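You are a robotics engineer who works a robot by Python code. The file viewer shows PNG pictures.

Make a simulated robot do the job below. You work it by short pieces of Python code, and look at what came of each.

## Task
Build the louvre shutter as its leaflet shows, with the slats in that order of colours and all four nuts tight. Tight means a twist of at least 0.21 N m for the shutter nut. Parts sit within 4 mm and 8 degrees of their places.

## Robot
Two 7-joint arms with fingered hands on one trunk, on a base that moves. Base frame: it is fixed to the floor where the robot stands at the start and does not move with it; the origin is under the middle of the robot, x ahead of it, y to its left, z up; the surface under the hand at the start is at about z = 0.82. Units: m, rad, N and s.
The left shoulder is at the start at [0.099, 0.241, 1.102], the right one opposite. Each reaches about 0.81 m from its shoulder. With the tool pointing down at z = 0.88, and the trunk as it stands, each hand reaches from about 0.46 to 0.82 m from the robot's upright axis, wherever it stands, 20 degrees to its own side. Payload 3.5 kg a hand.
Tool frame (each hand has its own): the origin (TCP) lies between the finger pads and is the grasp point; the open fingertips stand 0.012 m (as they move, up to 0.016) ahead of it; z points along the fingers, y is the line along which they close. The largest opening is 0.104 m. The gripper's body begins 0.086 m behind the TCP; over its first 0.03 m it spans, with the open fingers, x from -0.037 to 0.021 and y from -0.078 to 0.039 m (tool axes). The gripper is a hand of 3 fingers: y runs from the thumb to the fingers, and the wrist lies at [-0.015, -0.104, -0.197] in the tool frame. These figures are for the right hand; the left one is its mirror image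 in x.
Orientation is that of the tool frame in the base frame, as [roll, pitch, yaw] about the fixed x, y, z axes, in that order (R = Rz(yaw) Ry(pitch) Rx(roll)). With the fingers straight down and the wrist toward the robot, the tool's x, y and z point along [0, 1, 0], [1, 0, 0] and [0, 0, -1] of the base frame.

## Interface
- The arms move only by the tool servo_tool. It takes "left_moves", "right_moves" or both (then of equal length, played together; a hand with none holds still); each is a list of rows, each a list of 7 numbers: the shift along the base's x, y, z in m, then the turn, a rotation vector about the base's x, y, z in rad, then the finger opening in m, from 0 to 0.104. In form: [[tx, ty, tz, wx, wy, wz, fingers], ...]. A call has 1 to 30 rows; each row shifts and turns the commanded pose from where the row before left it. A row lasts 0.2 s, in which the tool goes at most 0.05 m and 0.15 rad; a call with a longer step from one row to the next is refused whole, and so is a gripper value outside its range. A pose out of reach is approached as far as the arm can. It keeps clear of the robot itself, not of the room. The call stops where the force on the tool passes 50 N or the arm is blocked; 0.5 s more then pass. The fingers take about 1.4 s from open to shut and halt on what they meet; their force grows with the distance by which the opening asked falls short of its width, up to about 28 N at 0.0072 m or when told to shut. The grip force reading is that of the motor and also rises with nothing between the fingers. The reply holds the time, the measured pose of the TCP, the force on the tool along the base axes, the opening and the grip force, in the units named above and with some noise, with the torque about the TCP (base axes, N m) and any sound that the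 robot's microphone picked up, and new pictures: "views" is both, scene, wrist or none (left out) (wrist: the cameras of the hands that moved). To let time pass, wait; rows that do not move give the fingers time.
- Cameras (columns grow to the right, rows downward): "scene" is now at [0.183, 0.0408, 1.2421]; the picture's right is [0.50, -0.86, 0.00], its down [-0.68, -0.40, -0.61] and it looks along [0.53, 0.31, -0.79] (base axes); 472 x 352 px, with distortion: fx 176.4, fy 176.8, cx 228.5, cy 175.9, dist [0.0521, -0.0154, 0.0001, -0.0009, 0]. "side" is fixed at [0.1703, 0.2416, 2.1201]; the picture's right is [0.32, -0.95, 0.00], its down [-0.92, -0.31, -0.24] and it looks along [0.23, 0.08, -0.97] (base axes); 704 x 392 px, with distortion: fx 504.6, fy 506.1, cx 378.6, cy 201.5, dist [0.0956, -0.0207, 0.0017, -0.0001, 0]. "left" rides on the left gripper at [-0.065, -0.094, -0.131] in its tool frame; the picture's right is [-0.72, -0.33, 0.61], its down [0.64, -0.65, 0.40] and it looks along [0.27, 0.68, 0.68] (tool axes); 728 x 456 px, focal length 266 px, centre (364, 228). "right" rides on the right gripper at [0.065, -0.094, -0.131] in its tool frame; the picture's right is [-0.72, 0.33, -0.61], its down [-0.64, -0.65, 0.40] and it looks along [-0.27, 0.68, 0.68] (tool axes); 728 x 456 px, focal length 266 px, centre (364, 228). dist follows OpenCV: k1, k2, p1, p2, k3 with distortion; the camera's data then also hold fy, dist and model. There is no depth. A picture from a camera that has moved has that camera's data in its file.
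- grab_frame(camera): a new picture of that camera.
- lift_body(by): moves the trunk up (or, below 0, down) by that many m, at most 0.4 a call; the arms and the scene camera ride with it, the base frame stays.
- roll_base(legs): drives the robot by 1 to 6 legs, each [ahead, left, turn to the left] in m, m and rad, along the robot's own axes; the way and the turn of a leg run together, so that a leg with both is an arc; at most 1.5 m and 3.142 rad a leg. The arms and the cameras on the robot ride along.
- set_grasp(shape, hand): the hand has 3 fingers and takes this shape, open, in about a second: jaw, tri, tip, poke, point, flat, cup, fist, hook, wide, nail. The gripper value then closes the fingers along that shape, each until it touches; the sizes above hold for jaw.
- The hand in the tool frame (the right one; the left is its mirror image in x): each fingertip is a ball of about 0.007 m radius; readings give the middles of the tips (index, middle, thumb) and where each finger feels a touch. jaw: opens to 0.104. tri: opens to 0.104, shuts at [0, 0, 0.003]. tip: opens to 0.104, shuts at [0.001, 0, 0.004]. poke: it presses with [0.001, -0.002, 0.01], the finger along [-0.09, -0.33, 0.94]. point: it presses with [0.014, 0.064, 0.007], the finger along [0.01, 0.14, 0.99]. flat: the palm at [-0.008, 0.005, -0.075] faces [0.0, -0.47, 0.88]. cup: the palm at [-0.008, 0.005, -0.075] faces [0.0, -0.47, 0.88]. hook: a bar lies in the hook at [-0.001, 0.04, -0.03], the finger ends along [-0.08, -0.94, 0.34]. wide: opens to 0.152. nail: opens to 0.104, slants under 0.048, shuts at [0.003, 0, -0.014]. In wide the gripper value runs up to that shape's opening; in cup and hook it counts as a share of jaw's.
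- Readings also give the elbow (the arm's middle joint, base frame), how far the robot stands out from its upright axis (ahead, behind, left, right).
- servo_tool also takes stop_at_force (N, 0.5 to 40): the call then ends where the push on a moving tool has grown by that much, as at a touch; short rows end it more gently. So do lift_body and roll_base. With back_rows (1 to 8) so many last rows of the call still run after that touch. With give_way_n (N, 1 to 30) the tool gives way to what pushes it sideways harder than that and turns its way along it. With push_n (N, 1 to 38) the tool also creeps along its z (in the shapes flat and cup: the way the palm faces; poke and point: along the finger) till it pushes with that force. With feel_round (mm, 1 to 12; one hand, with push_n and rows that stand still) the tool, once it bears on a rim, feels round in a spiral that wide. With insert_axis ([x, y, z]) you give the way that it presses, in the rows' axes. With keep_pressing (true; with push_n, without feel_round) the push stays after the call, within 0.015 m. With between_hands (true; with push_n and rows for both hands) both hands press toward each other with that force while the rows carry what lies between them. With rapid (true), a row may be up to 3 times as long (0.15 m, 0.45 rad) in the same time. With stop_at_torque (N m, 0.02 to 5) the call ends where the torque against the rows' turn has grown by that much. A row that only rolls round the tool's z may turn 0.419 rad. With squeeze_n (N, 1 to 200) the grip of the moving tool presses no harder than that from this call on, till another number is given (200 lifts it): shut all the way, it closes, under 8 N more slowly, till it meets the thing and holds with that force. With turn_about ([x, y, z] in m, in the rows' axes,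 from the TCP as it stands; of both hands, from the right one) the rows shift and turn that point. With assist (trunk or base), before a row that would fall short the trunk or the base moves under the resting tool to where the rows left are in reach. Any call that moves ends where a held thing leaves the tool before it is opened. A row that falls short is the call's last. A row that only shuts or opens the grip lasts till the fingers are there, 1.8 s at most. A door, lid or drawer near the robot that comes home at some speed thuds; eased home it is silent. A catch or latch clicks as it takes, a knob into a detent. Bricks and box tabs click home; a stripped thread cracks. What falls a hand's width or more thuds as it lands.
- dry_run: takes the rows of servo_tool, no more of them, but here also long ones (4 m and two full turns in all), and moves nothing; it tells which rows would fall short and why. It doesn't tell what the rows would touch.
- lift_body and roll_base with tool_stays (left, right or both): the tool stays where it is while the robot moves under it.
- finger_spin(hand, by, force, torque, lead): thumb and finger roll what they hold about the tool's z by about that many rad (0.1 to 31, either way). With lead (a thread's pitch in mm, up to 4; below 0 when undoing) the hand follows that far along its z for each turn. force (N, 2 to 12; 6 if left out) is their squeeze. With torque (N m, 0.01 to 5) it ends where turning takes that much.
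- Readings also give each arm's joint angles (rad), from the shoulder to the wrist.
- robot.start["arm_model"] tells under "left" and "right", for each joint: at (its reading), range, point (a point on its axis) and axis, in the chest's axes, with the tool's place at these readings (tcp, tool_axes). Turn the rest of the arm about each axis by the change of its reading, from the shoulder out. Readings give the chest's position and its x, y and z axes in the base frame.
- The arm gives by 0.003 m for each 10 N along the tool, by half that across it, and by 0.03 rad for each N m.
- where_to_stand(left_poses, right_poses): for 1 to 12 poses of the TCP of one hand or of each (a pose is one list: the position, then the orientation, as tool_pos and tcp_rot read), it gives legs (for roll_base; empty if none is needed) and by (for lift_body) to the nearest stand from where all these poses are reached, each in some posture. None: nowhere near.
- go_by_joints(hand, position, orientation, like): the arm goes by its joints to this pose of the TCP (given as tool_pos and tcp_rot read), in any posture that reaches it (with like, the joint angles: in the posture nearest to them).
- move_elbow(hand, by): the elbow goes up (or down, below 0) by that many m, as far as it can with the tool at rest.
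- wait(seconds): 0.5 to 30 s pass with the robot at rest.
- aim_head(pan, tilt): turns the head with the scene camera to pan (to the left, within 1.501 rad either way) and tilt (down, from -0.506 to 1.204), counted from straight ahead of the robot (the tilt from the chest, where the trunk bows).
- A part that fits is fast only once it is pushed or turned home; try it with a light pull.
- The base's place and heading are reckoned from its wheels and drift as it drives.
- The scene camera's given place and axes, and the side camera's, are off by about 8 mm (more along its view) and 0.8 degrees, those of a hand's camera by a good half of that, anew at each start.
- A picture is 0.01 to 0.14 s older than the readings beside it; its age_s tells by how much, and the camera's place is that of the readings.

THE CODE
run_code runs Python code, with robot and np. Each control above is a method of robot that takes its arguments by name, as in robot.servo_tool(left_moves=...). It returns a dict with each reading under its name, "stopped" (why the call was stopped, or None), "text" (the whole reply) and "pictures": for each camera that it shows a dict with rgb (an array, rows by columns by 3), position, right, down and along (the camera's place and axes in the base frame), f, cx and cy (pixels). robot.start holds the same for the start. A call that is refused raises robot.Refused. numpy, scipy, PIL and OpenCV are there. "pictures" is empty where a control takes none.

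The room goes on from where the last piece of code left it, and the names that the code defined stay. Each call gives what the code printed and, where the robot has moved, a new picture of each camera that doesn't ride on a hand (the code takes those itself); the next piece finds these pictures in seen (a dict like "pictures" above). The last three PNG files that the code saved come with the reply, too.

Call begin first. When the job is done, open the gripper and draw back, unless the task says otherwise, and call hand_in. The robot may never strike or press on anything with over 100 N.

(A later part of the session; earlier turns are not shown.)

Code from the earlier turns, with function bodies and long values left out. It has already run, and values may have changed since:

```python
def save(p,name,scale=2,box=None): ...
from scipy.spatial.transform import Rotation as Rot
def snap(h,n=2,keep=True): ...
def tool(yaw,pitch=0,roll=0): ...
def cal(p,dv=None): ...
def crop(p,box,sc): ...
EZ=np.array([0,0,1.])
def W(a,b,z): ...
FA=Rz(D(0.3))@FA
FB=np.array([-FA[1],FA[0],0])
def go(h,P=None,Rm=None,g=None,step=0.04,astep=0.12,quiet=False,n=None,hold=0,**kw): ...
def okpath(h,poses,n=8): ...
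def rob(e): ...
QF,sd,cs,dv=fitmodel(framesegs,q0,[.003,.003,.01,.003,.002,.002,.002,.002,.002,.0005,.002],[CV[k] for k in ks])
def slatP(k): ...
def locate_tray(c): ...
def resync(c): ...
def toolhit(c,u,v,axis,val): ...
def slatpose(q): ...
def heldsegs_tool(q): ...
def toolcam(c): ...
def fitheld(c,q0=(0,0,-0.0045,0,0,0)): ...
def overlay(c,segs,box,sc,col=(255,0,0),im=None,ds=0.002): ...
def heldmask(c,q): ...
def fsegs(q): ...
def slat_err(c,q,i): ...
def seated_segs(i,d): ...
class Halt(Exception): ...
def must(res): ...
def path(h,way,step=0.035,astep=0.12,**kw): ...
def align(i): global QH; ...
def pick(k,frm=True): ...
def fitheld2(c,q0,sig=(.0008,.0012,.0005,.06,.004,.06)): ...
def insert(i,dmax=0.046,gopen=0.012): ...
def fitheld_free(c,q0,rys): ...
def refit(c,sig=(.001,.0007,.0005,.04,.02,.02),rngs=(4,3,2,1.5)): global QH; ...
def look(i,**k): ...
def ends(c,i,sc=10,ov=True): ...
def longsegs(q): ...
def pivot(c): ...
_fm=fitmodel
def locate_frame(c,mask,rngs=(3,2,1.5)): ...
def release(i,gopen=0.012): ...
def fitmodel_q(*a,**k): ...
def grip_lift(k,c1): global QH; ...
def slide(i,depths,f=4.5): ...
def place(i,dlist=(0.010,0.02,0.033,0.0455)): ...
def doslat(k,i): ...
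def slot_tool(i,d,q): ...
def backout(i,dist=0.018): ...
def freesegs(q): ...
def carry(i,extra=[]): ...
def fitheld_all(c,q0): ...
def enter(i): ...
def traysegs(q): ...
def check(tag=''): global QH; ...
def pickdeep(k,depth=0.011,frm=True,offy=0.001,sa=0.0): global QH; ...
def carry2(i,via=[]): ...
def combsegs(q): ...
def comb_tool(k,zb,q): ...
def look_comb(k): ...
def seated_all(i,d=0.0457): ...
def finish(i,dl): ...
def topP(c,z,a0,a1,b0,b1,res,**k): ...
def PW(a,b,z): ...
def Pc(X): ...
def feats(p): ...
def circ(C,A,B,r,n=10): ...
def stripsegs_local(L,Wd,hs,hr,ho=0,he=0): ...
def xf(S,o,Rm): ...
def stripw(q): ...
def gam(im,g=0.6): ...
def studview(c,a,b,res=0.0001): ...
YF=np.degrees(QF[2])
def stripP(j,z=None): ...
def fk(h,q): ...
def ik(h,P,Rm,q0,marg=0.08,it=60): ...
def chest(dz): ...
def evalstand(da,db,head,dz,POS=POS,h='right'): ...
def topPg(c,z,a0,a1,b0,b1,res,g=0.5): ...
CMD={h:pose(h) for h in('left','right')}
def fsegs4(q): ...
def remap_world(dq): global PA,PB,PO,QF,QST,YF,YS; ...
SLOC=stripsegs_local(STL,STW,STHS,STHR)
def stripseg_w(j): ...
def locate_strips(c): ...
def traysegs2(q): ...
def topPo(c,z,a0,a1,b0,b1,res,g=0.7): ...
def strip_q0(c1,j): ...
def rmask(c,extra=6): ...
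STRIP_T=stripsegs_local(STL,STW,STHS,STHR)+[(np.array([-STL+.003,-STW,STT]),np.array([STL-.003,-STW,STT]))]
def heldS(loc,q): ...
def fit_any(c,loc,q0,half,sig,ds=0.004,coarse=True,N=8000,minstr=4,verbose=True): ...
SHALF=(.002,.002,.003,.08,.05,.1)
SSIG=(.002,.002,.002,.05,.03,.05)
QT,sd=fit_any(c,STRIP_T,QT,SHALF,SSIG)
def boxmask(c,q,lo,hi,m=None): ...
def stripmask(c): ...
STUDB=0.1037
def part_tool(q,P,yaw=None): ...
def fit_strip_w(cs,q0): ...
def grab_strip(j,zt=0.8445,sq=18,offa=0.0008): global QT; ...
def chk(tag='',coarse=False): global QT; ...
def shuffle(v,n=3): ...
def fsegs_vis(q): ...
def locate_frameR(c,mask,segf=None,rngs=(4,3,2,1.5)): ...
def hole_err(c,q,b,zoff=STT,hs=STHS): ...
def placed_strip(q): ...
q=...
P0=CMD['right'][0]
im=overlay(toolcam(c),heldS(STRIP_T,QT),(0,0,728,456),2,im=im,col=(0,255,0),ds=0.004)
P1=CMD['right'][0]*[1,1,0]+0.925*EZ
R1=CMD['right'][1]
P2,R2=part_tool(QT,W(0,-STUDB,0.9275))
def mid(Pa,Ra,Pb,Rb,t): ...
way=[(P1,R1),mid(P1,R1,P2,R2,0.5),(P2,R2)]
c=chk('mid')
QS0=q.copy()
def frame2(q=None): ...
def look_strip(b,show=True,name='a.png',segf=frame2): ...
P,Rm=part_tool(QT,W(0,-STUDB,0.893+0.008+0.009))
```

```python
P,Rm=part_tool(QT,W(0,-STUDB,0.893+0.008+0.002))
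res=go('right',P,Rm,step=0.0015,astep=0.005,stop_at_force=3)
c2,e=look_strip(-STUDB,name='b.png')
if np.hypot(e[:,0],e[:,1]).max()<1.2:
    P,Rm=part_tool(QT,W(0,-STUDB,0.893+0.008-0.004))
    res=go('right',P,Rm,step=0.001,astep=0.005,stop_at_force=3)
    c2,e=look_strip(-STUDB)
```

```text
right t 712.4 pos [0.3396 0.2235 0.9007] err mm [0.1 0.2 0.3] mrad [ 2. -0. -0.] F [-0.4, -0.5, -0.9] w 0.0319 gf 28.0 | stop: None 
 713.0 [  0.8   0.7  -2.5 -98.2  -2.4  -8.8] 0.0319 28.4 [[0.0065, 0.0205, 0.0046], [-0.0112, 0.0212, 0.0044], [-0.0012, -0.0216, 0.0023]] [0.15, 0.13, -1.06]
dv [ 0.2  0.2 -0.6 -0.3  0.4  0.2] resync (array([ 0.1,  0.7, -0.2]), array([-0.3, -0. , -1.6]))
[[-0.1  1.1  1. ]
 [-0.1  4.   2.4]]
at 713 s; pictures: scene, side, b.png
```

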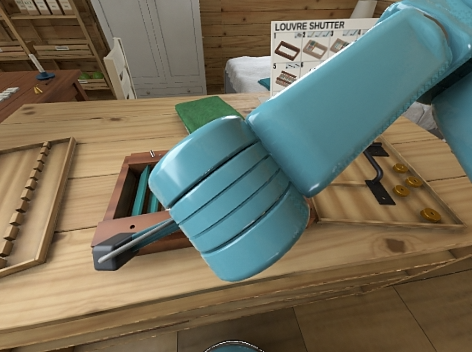

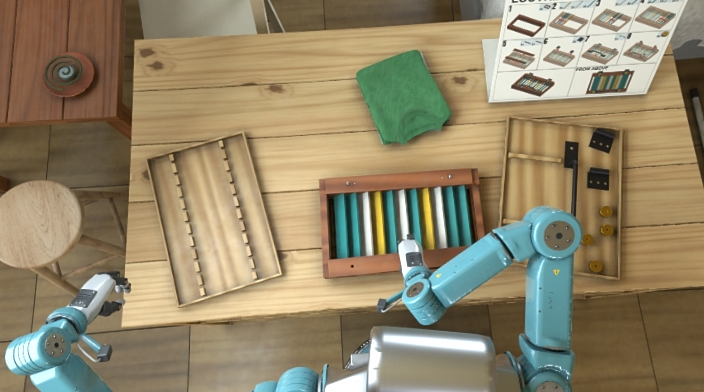

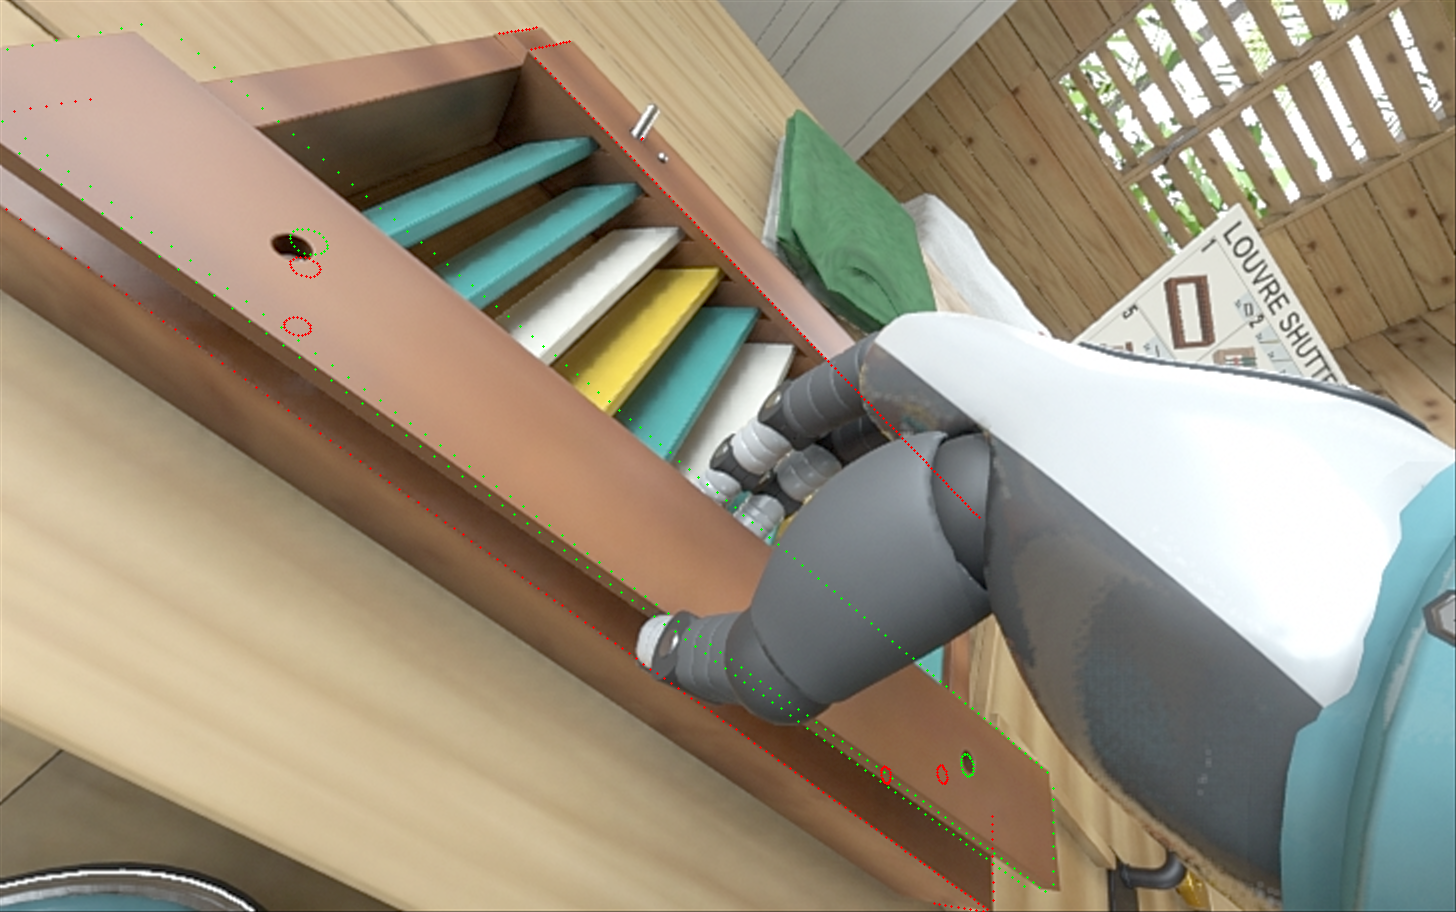

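```python
QT=np.array([1.2,-0.6,-2.6,9.6,2.3,-20])*1e-3
for i in range(6):
    c=chk(coarse=True); print(c['state']['right_fingertips'])
```

```text
713.5 [  1.9  -0.7  -2.6   8.  -10.  -11.3] 0.0318 27.7 [[0.0071, 0.02, 0.0039], [-0.0115, 0.0199, 0.0036], [-0.001, -0.0225, 0.0028]] [0.66, 0.14, -0.97]
[[0.0065, 0.0243, 0.0038], [-0.0114, 0.0253, 0.0049], [-0.0006, -0.0264, 0.0032]]
 714.0 [  2.   -0.7  -2.6   7.3 -11.   -8.3] 0.0318 27.8 [[0.007, 0.0203, 0.0042], [-0.0109, 0.0203, 0.004], [0.0007, -0.022, 0.0032]] [-0.02, -0.03, -0.89]
[[0.0065, 0.0243, 0.0038], [-0.0114, 0.0253, 0.0049], [-0.0006, -0.0264, 0.0032]]
 714.5 [  2.   -0.7  -2.6   7.  -11.1  -8.1] 0.0318 28.4 [[0.0077, 0.0199, 0.0038], [-0.0117, 0.0198, 0.0037], [0.001, -0.0221, 0.0023]] [-0.47, 0.28, -0.72]
[[0.0065, 0.0243, 0.0038], [-0.0114, 0.0253, 0.0049], [-0.0006, -0.0264, 0.0032]]
 715.0 [  2.   -0.7  -2.6   7.2 -11.1  -8.2] 0.0318 28.0 [[0.0071, 0.0197, 0.004], [-0.0113, 0.0201, 0.004], [-0.0004, -0.022, 0.0027]] [-0.23, 0.27, -1.24]
[[0.0065, 0.0243, 0.0038], [-0.0114, 0.0253, 0.0049], [-0.0006, -0.0264, 0.0032]]
 715.5 [  2.   -0.7  -2.6   7.3 -11.   -8.2] 0.0318 28.1 [[0.0072, 0.0198, 0.0039], [-0.0114, 0.0195, 0.0039], [0.0005, -0.0222, 0.0031]] [0.27, 0.03, -1.28]
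[[0.0065, 0.0243, 0.0038], [-0.0114, 0.0253, 0.0049], [-0.0006, -0.0264, 0.0032]]
 716.0 [  1.9  -0.7  -2.6   7.6 -10.9  -8.3] 0.0318 28.2 [[0.0062, 0.0202, 0.0038], [-0.011, 0.0201, 0.0045], [0.0007, -0.0221, 0.0027]] [-0.13, -0.06, -1.18]
[[0.0065, 0.0243, 0.0038], [-0.0114, 0.0253, 0.0049], [-0.0006, -0.0264, 0.0032]]
at 716 s; pictures: scene, side
```

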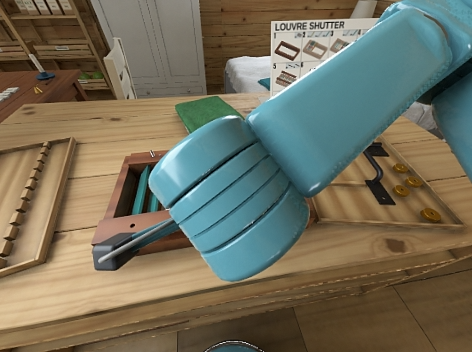

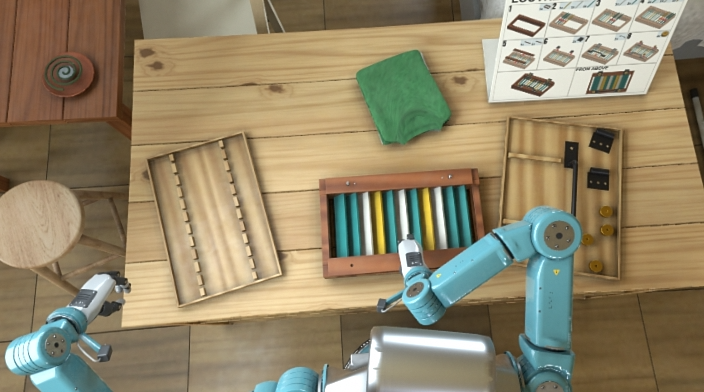

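```python
c2,e=look_strip(-STUDB,name='b.png')
P,Rm=part_tool(QT,W(0,-STUDB,0.893+0.008+0.002))
print(P-CMD['right'][0],Rot.from_matrix(Rm@CMD['right'][1].T).as_rotvec())
res=go('right',P,Rm,step=0.001,astep=0.003,stop_at_force=3,hold=3)
c2,e=look_strip(-STUDB)
```

```text
716.5 [  2.   -0.7  -2.6   7.1 -11.   -8.2] 0.0318 28.2 [[0.0072, 0.0202, 0.0037], [-0.011, 0.0203, 0.0037], [0.0006, -0.0224, 0.0027]] [0.24, 0.18, -0.68]
dv [ 0.2  0.3 -0.6 -0.3  0.5 -0.1] resync (array([ 0.,  0., -0.]), array([-0. ,  0.1, -0.3]))
[[-1.2 -0.9 -0. ]
 [-1.2  1.7  3.5]]
[ 0.0002 -0.0013  0.0002] [ 0.0116  0.0075 -0.01  ]
right t 718.5 pos [0.3391 0.2223 0.9008] err mm [-0.7 -0.3  0.4] mrad [ 5. -3. -1.] F [0.2, -0.26, -0.96] w 0.0318 gf 27.9 | stop: None 
 719.0 [ 2.2 -0.4 -2.7 17.3 -6.6 25. ] 0.0318 28.2 [[0.0061, 0.0209, 0.0039], [-0.01, 0.0203, 0.0039], [0.0004, -0.0213, 0.0031]] [0.1, -0.1, -0.68]
dv [ 0.9  0.2 -0.4 -0.1  0.1  1. ] resync (array([0.1, 0. , 0.2]), array([ 4.9, -3. ,  1.1]))
[[-0.2  4.5  3.3]
 [-0.4 -3.8  1.3]]
at 719 s; pictures: scene, side, b.png, a.png
```

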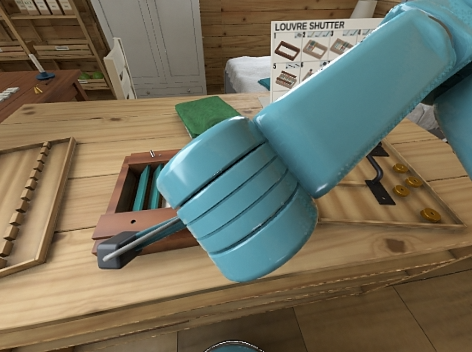

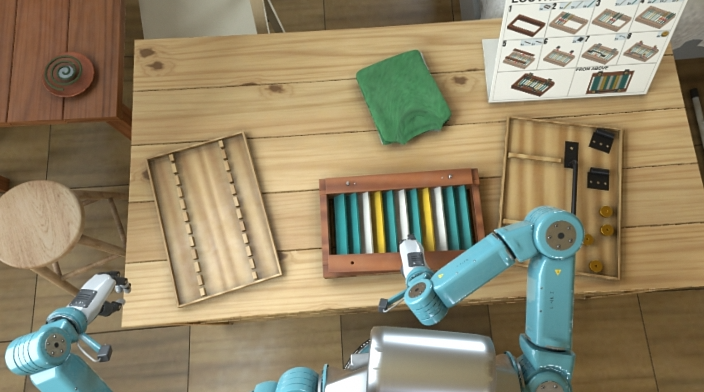

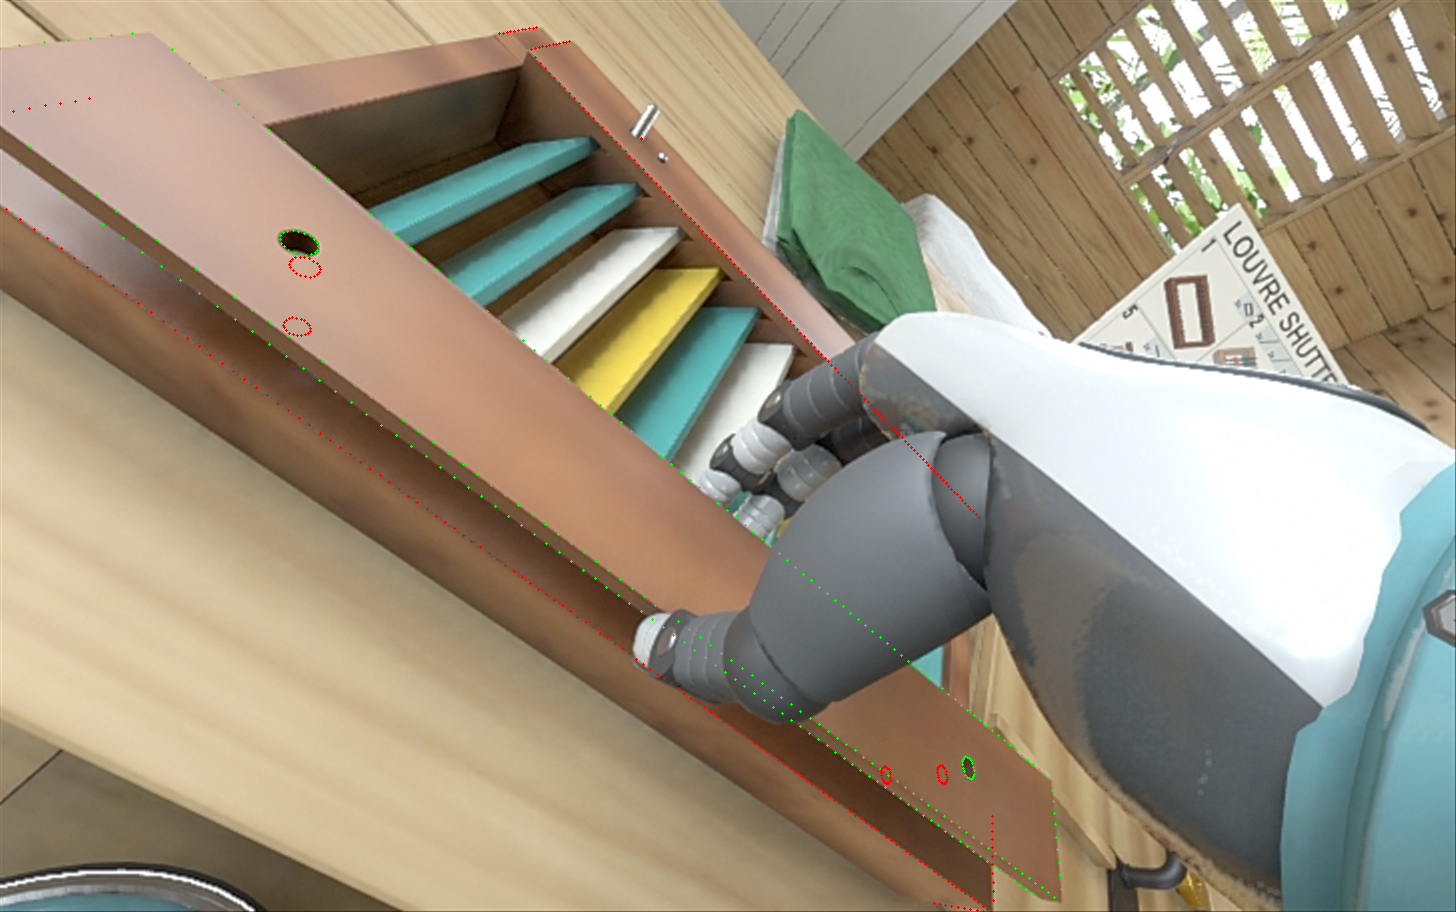

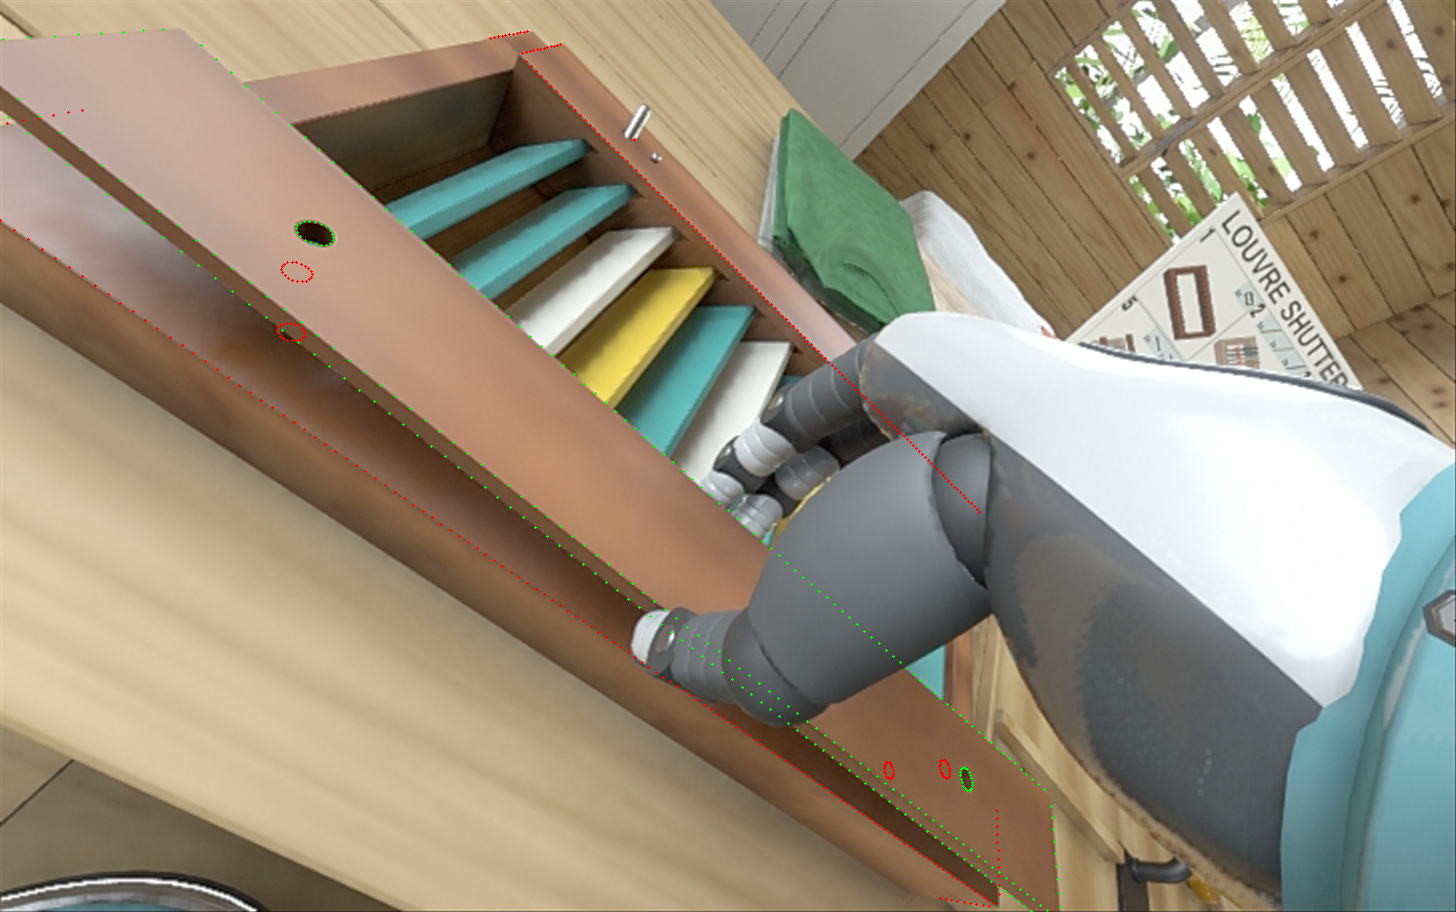

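```python
def chk(tag='',coarse=False):
    global QT
    c=cal(snap('right',n=1,keep=False)); q,sd=fit_any(c,STRIP_T,QT,SHALF,SSIG,coarse=coarse,verbose=False)
    if not coarse and np.abs(q[3:]-QT[3:]).max()>0.02: q,sd=fit_any(c,STRIP_T,QT,SHALF,SSIG,coarse=True,verbose=False)
    QT=q; s=c['state']
    print(tag,s['t'],(QT*1000).round(1),s['right_gripper_width'],s['right_finger_force'],s['right_mean force']); return c
print(SHALF,SSIG)
for i in range(6):
    c=chk(); print(c['state']['right_fingertips'])
```

```text
(0.002, 0.002, 0.003, 0.08, 0.05, 0.1) (0.002, 0.002, 0.002, 0.05, 0.03, 0.05)
 719.5 [ 2.1 -0.3 -2.7 17.9 -4.9 18.3] 0.0318 28.1 [0.19, -0.35, -0.94]
[[0.0058, 0.0248, 0.0036], [-0.0101, 0.0253, 0.0045], [0.0011, -0.0261, 0.0032]]
 720.0 [ 2.1 -0.4 -2.7 18.3 -4.8 18.2] 0.0318 27.9 [0.18, 0.0, -0.47]
[[0.0058, 0.0248, 0.0036], [-0.0101, 0.0253, 0.0045], [0.0011, -0.0261, 0.0032]]
 720.6 [ 2.1 -0.4 -2.7 18.6 -4.7 18.1] 0.0315 28.4 [0.32, 0.19, -0.81]
[[0.0058, 0.0248, 0.0036], [-0.0101, 0.0253, 0.0045], [0.0011, -0.0261, 0.0032]]
 721.1 [ 1.8 -0.3 -2.6 16.  -5.1  4.5] 0.0315 27.9 [0.07, 0.18, -0.8]
[[0.0058, 0.0248, 0.0036], [-0.0101, 0.0253, 0.0045], [0.0, -0.0266, 0.0033]]
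 721.6 [ 1.8 -0.3 -2.6 16.3 -5.1  4.4] 0.0315 28.1 [0.54, 0.05, -0.84]
[[0.0058, 0.0248, 0.0036], [-0.0101, 0.0253, 0.0045], [0.0, -0.0266, 0.0033]]
 722.1 [ 1.8 -0.3 -2.6 15.7 -5.1  4.5] 0.0315 28.5 [-0.27, -0.01, -1.13]
[[0.0058, 0.0248, 0.0036], [-0.0101, 0.0253, 0.0045], [0.0, -0.0266, 0.0033]]
at 722 s; pictures: scene, side
```

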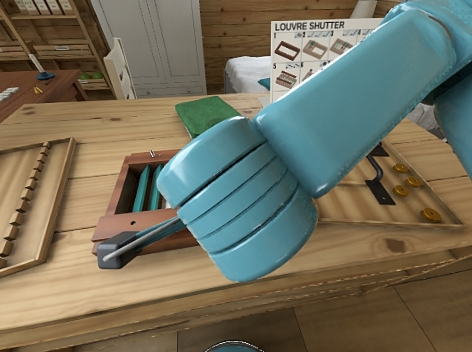

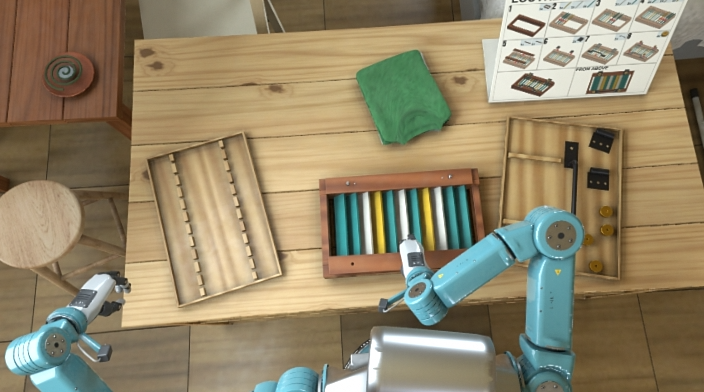

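```python
def part_tool2(q,zl,zr,b,da=0,db=0,zoff=0.008,hs=0.13):
    # place so that the bottoms of left/right holes are zl/zr over the stud tops
    o,Rh=slatpose(q); th=np.arctan2(zr-zl,2*hs)
    Rp=Rot.from_rotvec(-FB*th).as_matrix()@tool(YF)
    C=W(da,b+db,0.893+(zl+zr)/2)   # bottom centre
    Rm=Rp@Rh.T; return C-Rp@np.array([0,0,zoff])-Rm@o,Rm
c2,e=look_strip(-STUDB,show=False)
P,Rm=part_tool2(QT,0.001,0.005,-STUDB)
cc=dict(tcp=P,R=Rm); print('plan',hole_err(cc,QT,-STUDB).round(1))
res=go('right',P,Rm,step=0.0015,astep=0.008,stop_at_force=3)
for it in range(3):
    c2,e=look_strip(-STUDB,show=False)
    if np.hypot(*e[0,:2])<1.1:
        P,Rm=part_tool2(QT,-0.003,0.0015,-STUDB)
        res=go('right',P,Rm,step=0.0015,astep=0.008,stop_at_force=3); break
    P,Rm=part_tool2(QT,0.001,0.005,-STUDB)
    res=go('right',P,Rm,step=0.0015,astep=0.008,stop_at_force=3)
c2,e=look_strip(-STUDB)
```

```text
722.6 [ 1.8 -0.3 -2.6 15.9 -5.1  4.5] 0.0315 27.9 [-0.03, 0.13, -0.51]
dv [ 1.   0.2 -0.4 -0.3  0.3  0.8] resync (array([0., 0., 0.]), array([-0.2,  0.2, -0.3]))
[[ 0.1  2.   3.4]
 [ 0.1 -1.1  1.1]]
plan [[ 0.  0.  1.]
 [-0.  0.  5.]]
right t 723.8 pos [0.3383 0.2236 0.9016] err mm [-1.1  0.9  0.2] mrad [-1. 10. -3.] F [-0.1, 0.6, -0.3] w 0.0315 gf 28.3 | stop: None 
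 724.3 [ 1.8 -0.3 -2.6 16.1 -4.9  4.1] 0.0315 28.2 [0.12, 0.22, -1.02]
dv [ 0.1 -0.6 -0.6 -0.2  0.4 -0.5] resync (array([-0.9,  0.3, -0.3]), array([-0.2,  8.1, -3.6]))
[[-0.7 -0.3  1.2]
 [-0.7 -1.1  4.3]]
right t 725.3 pos [0.3397 0.2229 0.8975] err mm [ 0.2  0.2 -0.1] mrad [-3. -1.  5.] F [-0.5, 1.0, -0.9] w 0.0315 gf 28.1 | stop: None 
 725.8 [ 1.7 -0.3 -2.7 18.7 -4.4  2.1] 0.0315 28.3 [-0.19, 0.36, -1.36]
dv [ 0.6 -0.6 -0.6 -0.7  0.1  0.9] resync (array([ 0.6, -0.7, -0.3]), array([-4.4, -1.6,  5.9]))
[[ 1.1 -0.8 -3.8]
 [ 1.   1.2  1.8]]
at 726 s; pictures: scene, side, a.png
```

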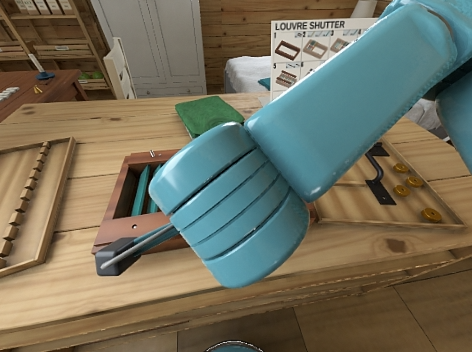

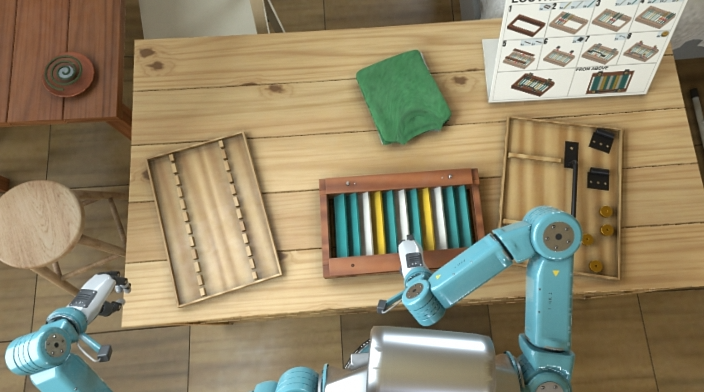

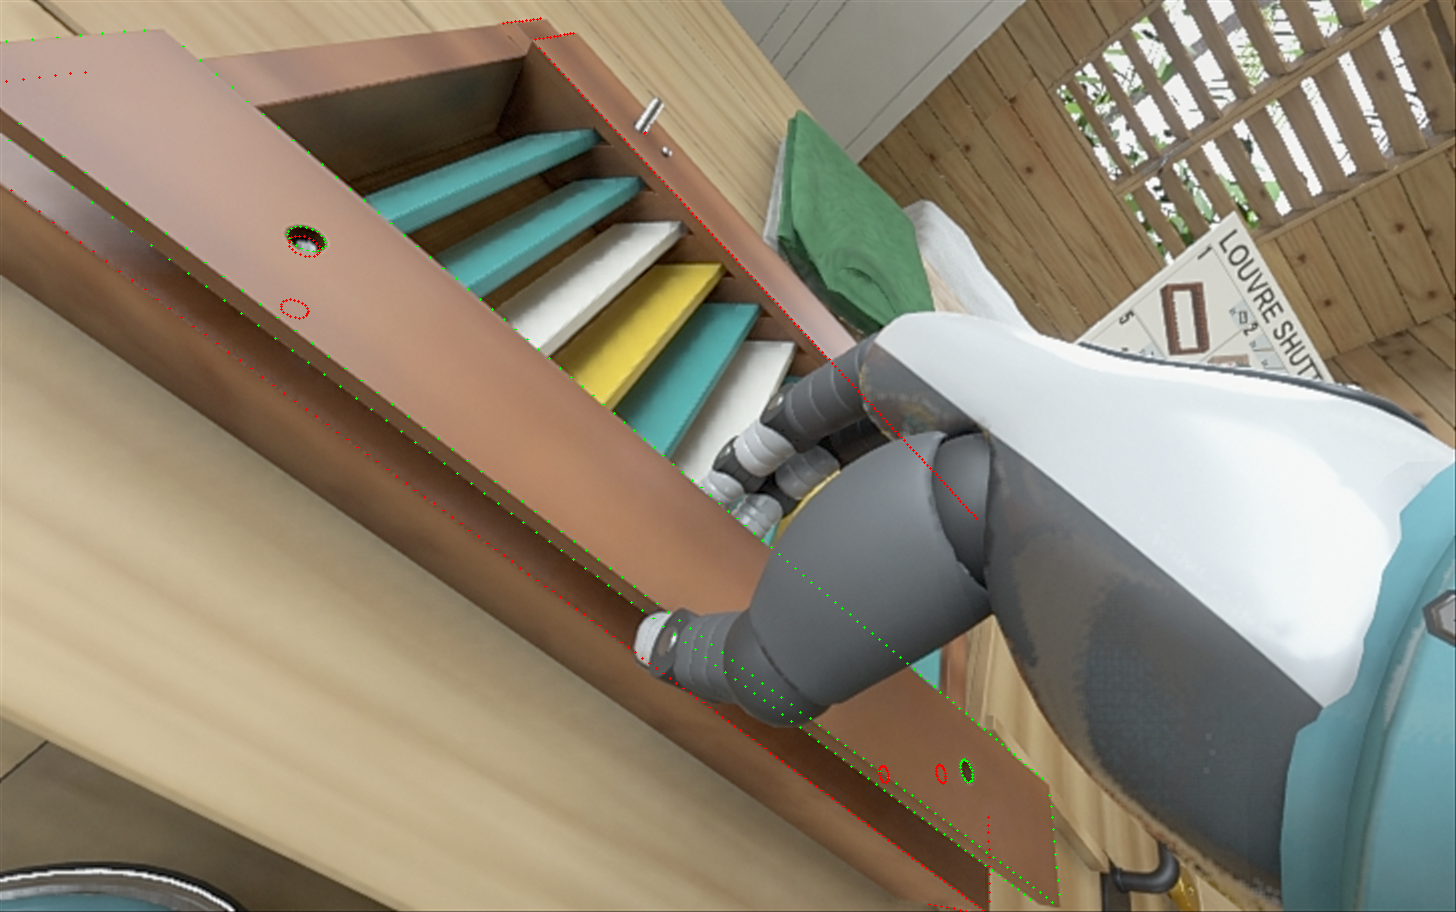

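```python
P,Rm=part_tool2(QT,-0.005,0.0005,-STUDB,da=0.0004)
res=go('right',P,Rm,step=0.001,astep=0.004,stop_at_force=4)
c2,e=look_strip(-STUDB,name='b.png')
if abs(e[1,1])<1.1:
    P,Rm=part_tool2(QT,-0.006,-0.004,-STUDB,da=0.0004)
    res=go('right',P,Rm,step=0.001,astep=0.005,stop_at_force=4)
    c2,e=look_strip(-STUDB)
```

```text
right t 726.7 pos [0.3383 0.2241 0.8978] err mm [-1.3  1.6  1.7] mrad [ 3. -4. -1.] F [0.9, 0.3, -1.0] w 0.0315 gf 28.3 | stop: None 
 727.2 [ 1.7 -0.3 -2.7 18.7 -3.3  0.7] 0.0315 27.2 [-0.19, 0.3, -0.73]
dv [ 0.4 -1.2 -0.4 -1.  -0.3  1.4] resync (array([-0.4, -0.6,  0.2]), array([ 0.6, -5.2, -0.7]))
[[ 0.8 -0.6 -4.8]
 [ 0.8 -0.5  0.8]]
right t 728.3 pos [0.3398 0.2242 0.8939] err mm [0.2 1.8 0.5] mrad [4. 3. 1.] F [-0.2, 0.3, -0.8] w 0.0315 gf 28.1 | stop: None 
 728.8 [ 1.5 -0.4 -2.7 19.8 -3.4  0.3] 0.0315 28.0 [0.13, -0.09, -1.06]
dv [ 0.3 -0.9 -0.6 -0.   0.2 -0.7] resync (array([ 0.4,  1.2, -0.1]), array([ 4.3,  1.6, -0.2]))
[[-0.4  0.8 -5.5]
 [-0.4  0.8 -4.6]]
at 729 s; pictures: scene, side, b.png, a.png
```

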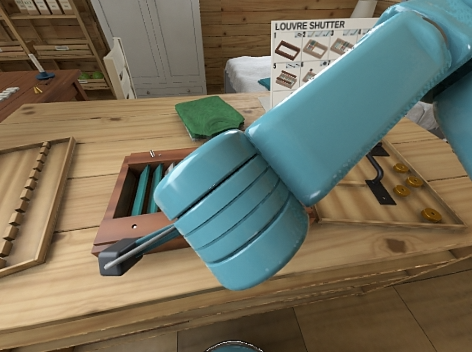

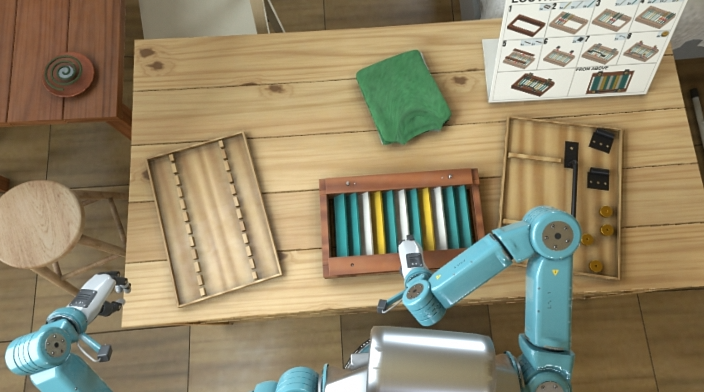

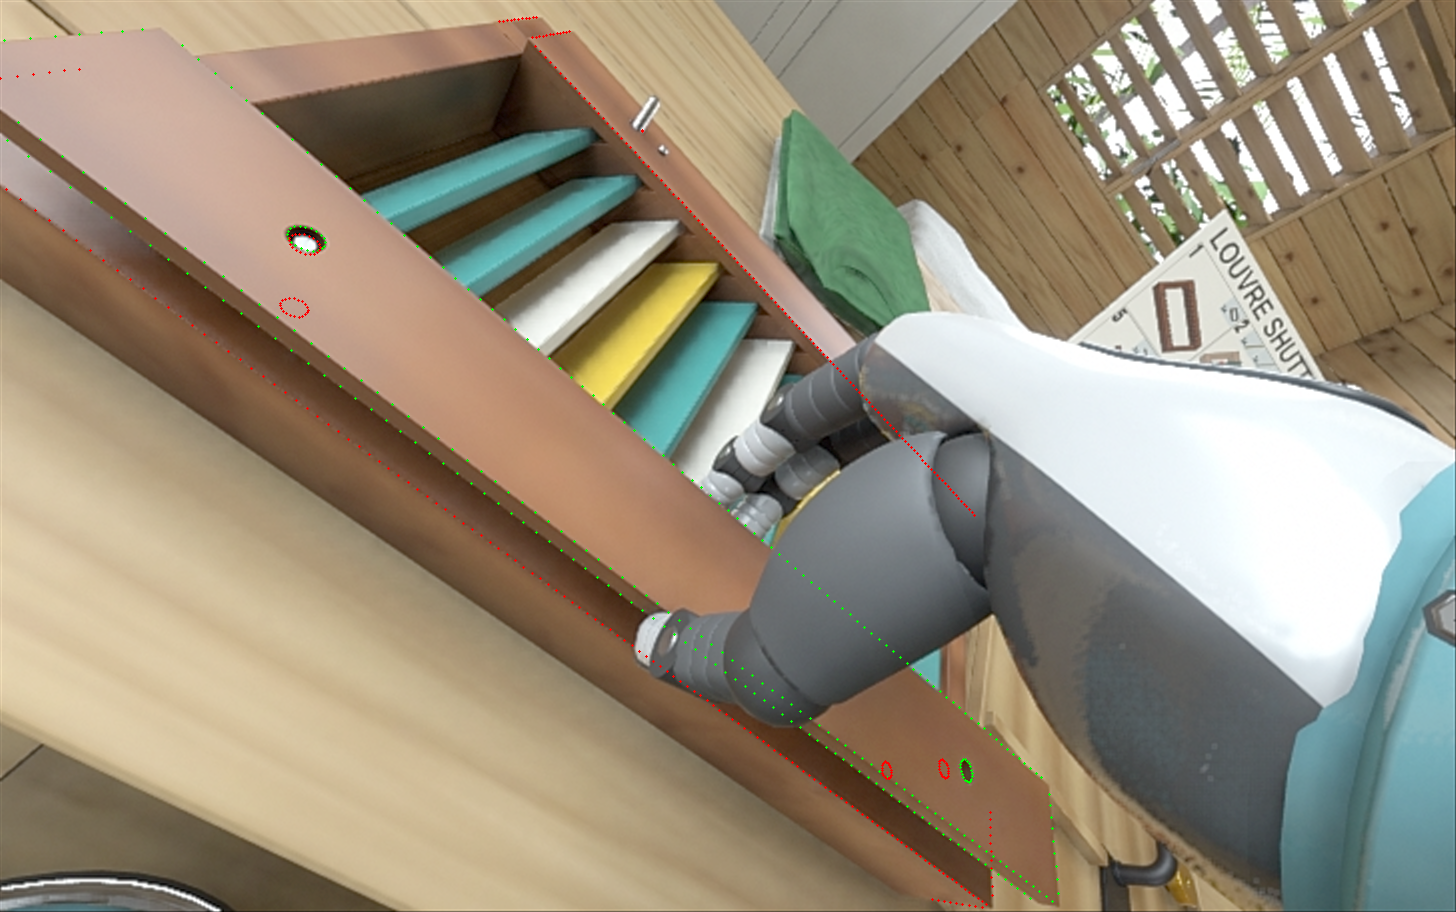

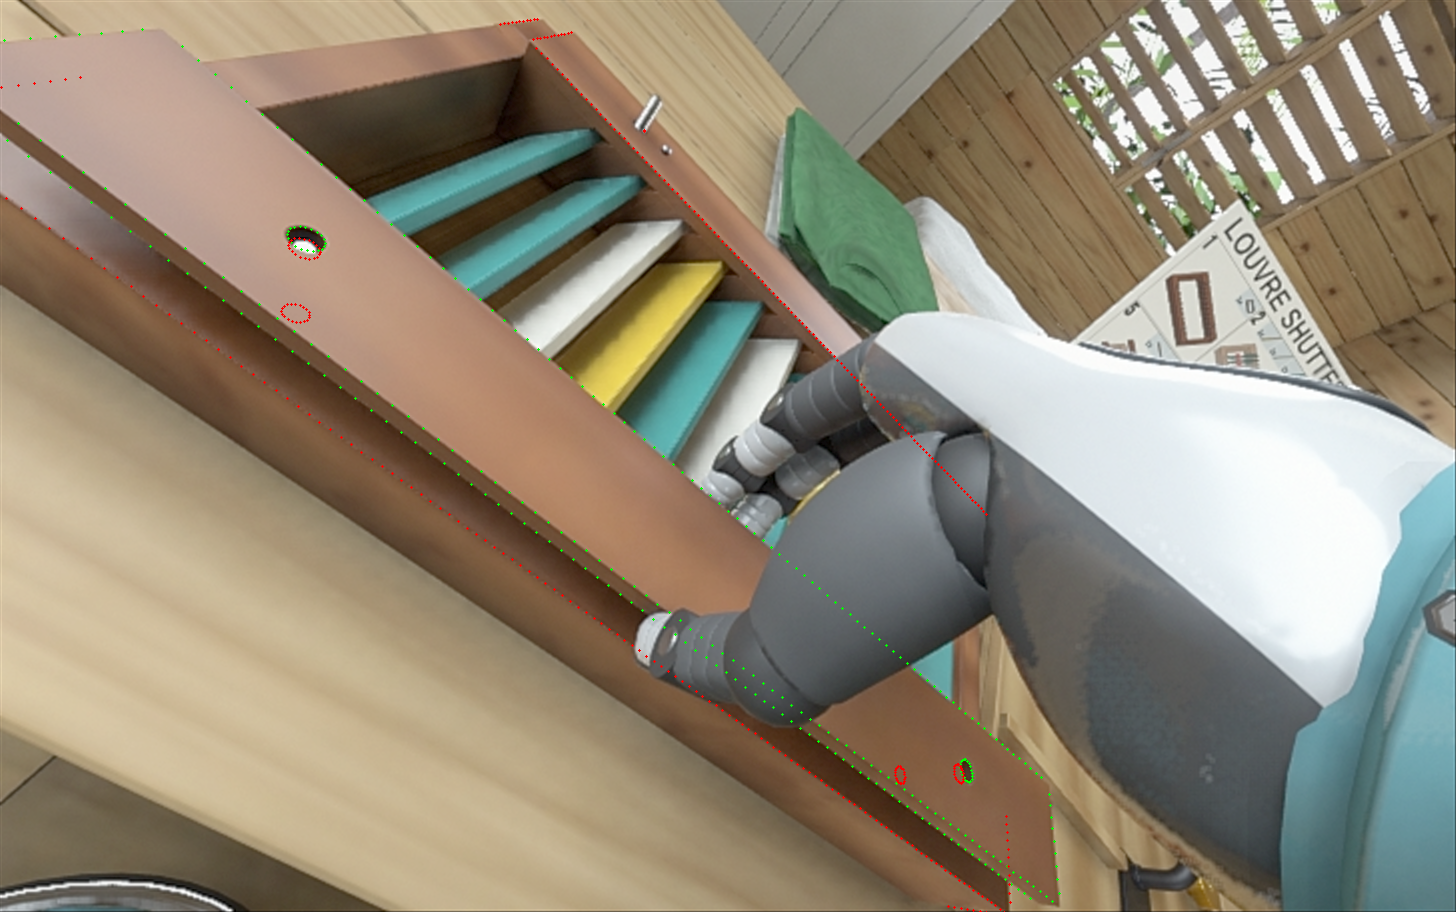

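```python
P,Rm=part_tool2(QT,-0.013,-0.013,-STUDB,da=0.0002)
res=go('right',P,Rm,step=0.001,astep=0.005,stop_at_force=5)
c2,e=look_strip(-STUDB,show=False)
if not res['stopped'] and e[:,2].max()<-11:
    P,Rm=part_tool2(QT,-0.0228,-0.0228,-STUDB,da=0.0002)
    res=go('right',P,Rm,step=0.001,astep=0.005,stop_at_force=5)
c2,e=look_strip(-STUDB)
```

```text
right t 730.8 pos [0.3396 0.2227 0.8861] err mm [ 0.1 -0.   0.8] mrad [-5. -1.  2.] F [0.4, -0.4, -0.5] w 0.0315 gf 28.4 | stop: None 
 731.3 [ 1.4 -0.4 -2.7 20.3 -5.3  0.8] 0.0315 27.9 [0.38, 0.02, -0.96]
dv [-0.3 -0.5 -0.4  0.   0.   0.2] resync (array([-0.5, -0.8,  0.3]), array([-3.9, -0.5,  2.2]))
[[  0.9  -1.  -13.4]
 [  0.9  -0.6 -12. ]]
right t 734.4 pos [0.339  0.2223 0.8777] err mm [-0.5 -0.5  2.2] mrad [ 3. -0.  2.] F [-0.1, 0.4, 1.6] w 0.0315 gf 28.0 | stop: stopped in row 11 (right hand): the force on the tool changed by as much as was asked; the commanded pose now lies on the row's line, as far along as the tool got 
 734.9 [  1.8  -1.9  -2.7   8.8 -33.3  14.4] 0.0315 28.3 [0.28, -0.17, 0.94]
dv [ 0.1 -0.6 -0.5 -0.1  0.  -0.1] resync (array([-0.7, -1. , -0.5]), array([ 0.1,  0.3, -1.3]))
[[  1.1  -1.4 -24.4]
 [  1.   -4.7 -17.9]]
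at 735 s; pictures: scene, side, a.png
```

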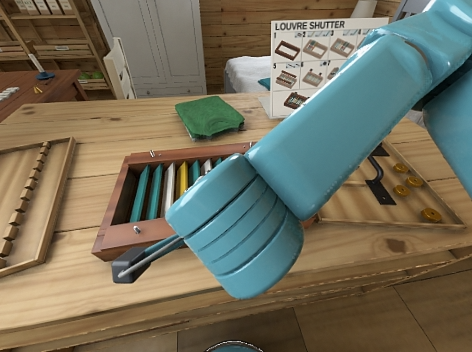

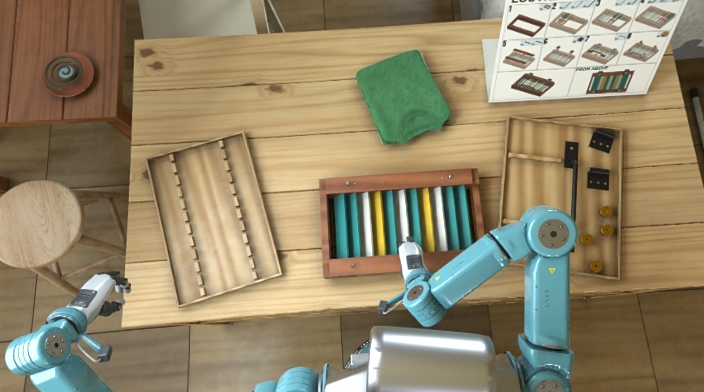

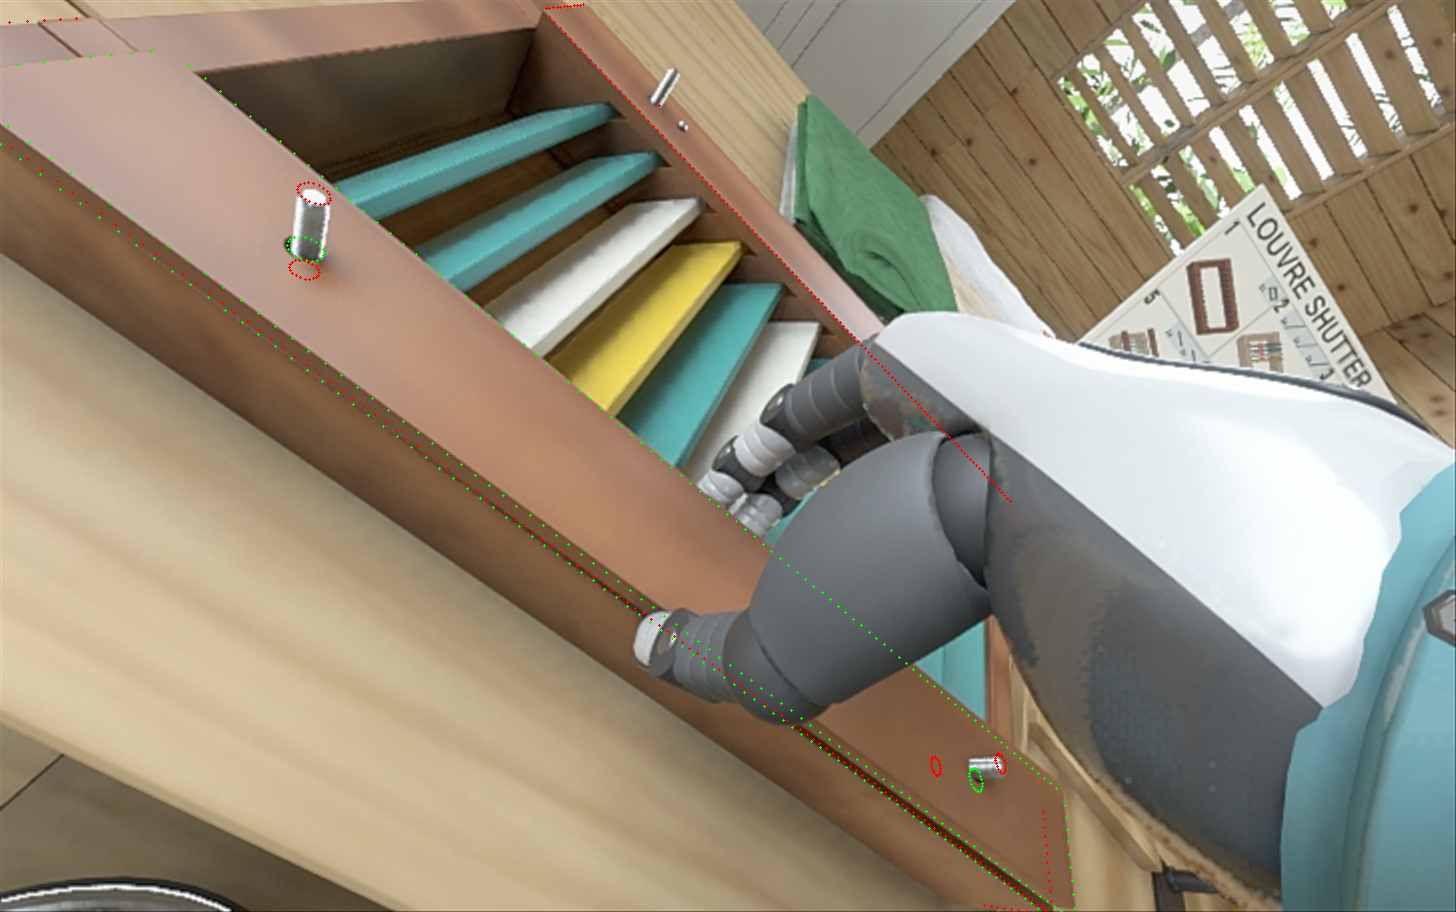

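```python
res=go('right',g=0.046,hold=3)
res=go('right',CMD['right'][0]+0.05*EZ,step=0.01)
c=cal(snap('right',keep=False))
q,sd,cs,dv=_fm(lambda q:placed_strip(q)+frame2(),[0,-STUDB,0.875,0,0,0],[.002,.002,.003,.01,.01,.02],[c],ds=0.004,vsig=(0.0008,0.001),masks=[rmask(c)],rngs=(5,3,2,1.5))
print(q*1000,sd*1000,dv*1000)
im=gam(crop(c,(0,0,728,456),2),0.7)
im=overlay(cs[0],placed_strip(q),(0,0,728,456),2,im=im,col=(0,255,0),ds=0.004)
save(im,'a.png',1)
```

```text
right t 736.6 pos [0.3389 0.2223 0.8774] err mm [0.6 1.  0.2] mrad [ 1. -2.  1.] F [0.21, 0.05, 0.55] w 0.0461 gf 0.0 | stop: None 
right t 738.2 pos [0.3384 0.2236 0.9268] err mm [ 0.1  2.3 -0.4] mrad [ 3. -1.  1.] F [0.7, -0.7, 0.5] w 0.0461 gf 0.1 | stop: None 
n [342] med [0.16]
[   0.9786 -106.1261  878.8975    3.6988    6.9543  -18.3095] [0.4522 0.248  0.4784 1.5765 5.2385 2.9992] [[-1.3226 -2.7156  0.8969 -0.0058 -0.5387 -0.1329]]
at 739 s; pictures: scene, side, a.png
```

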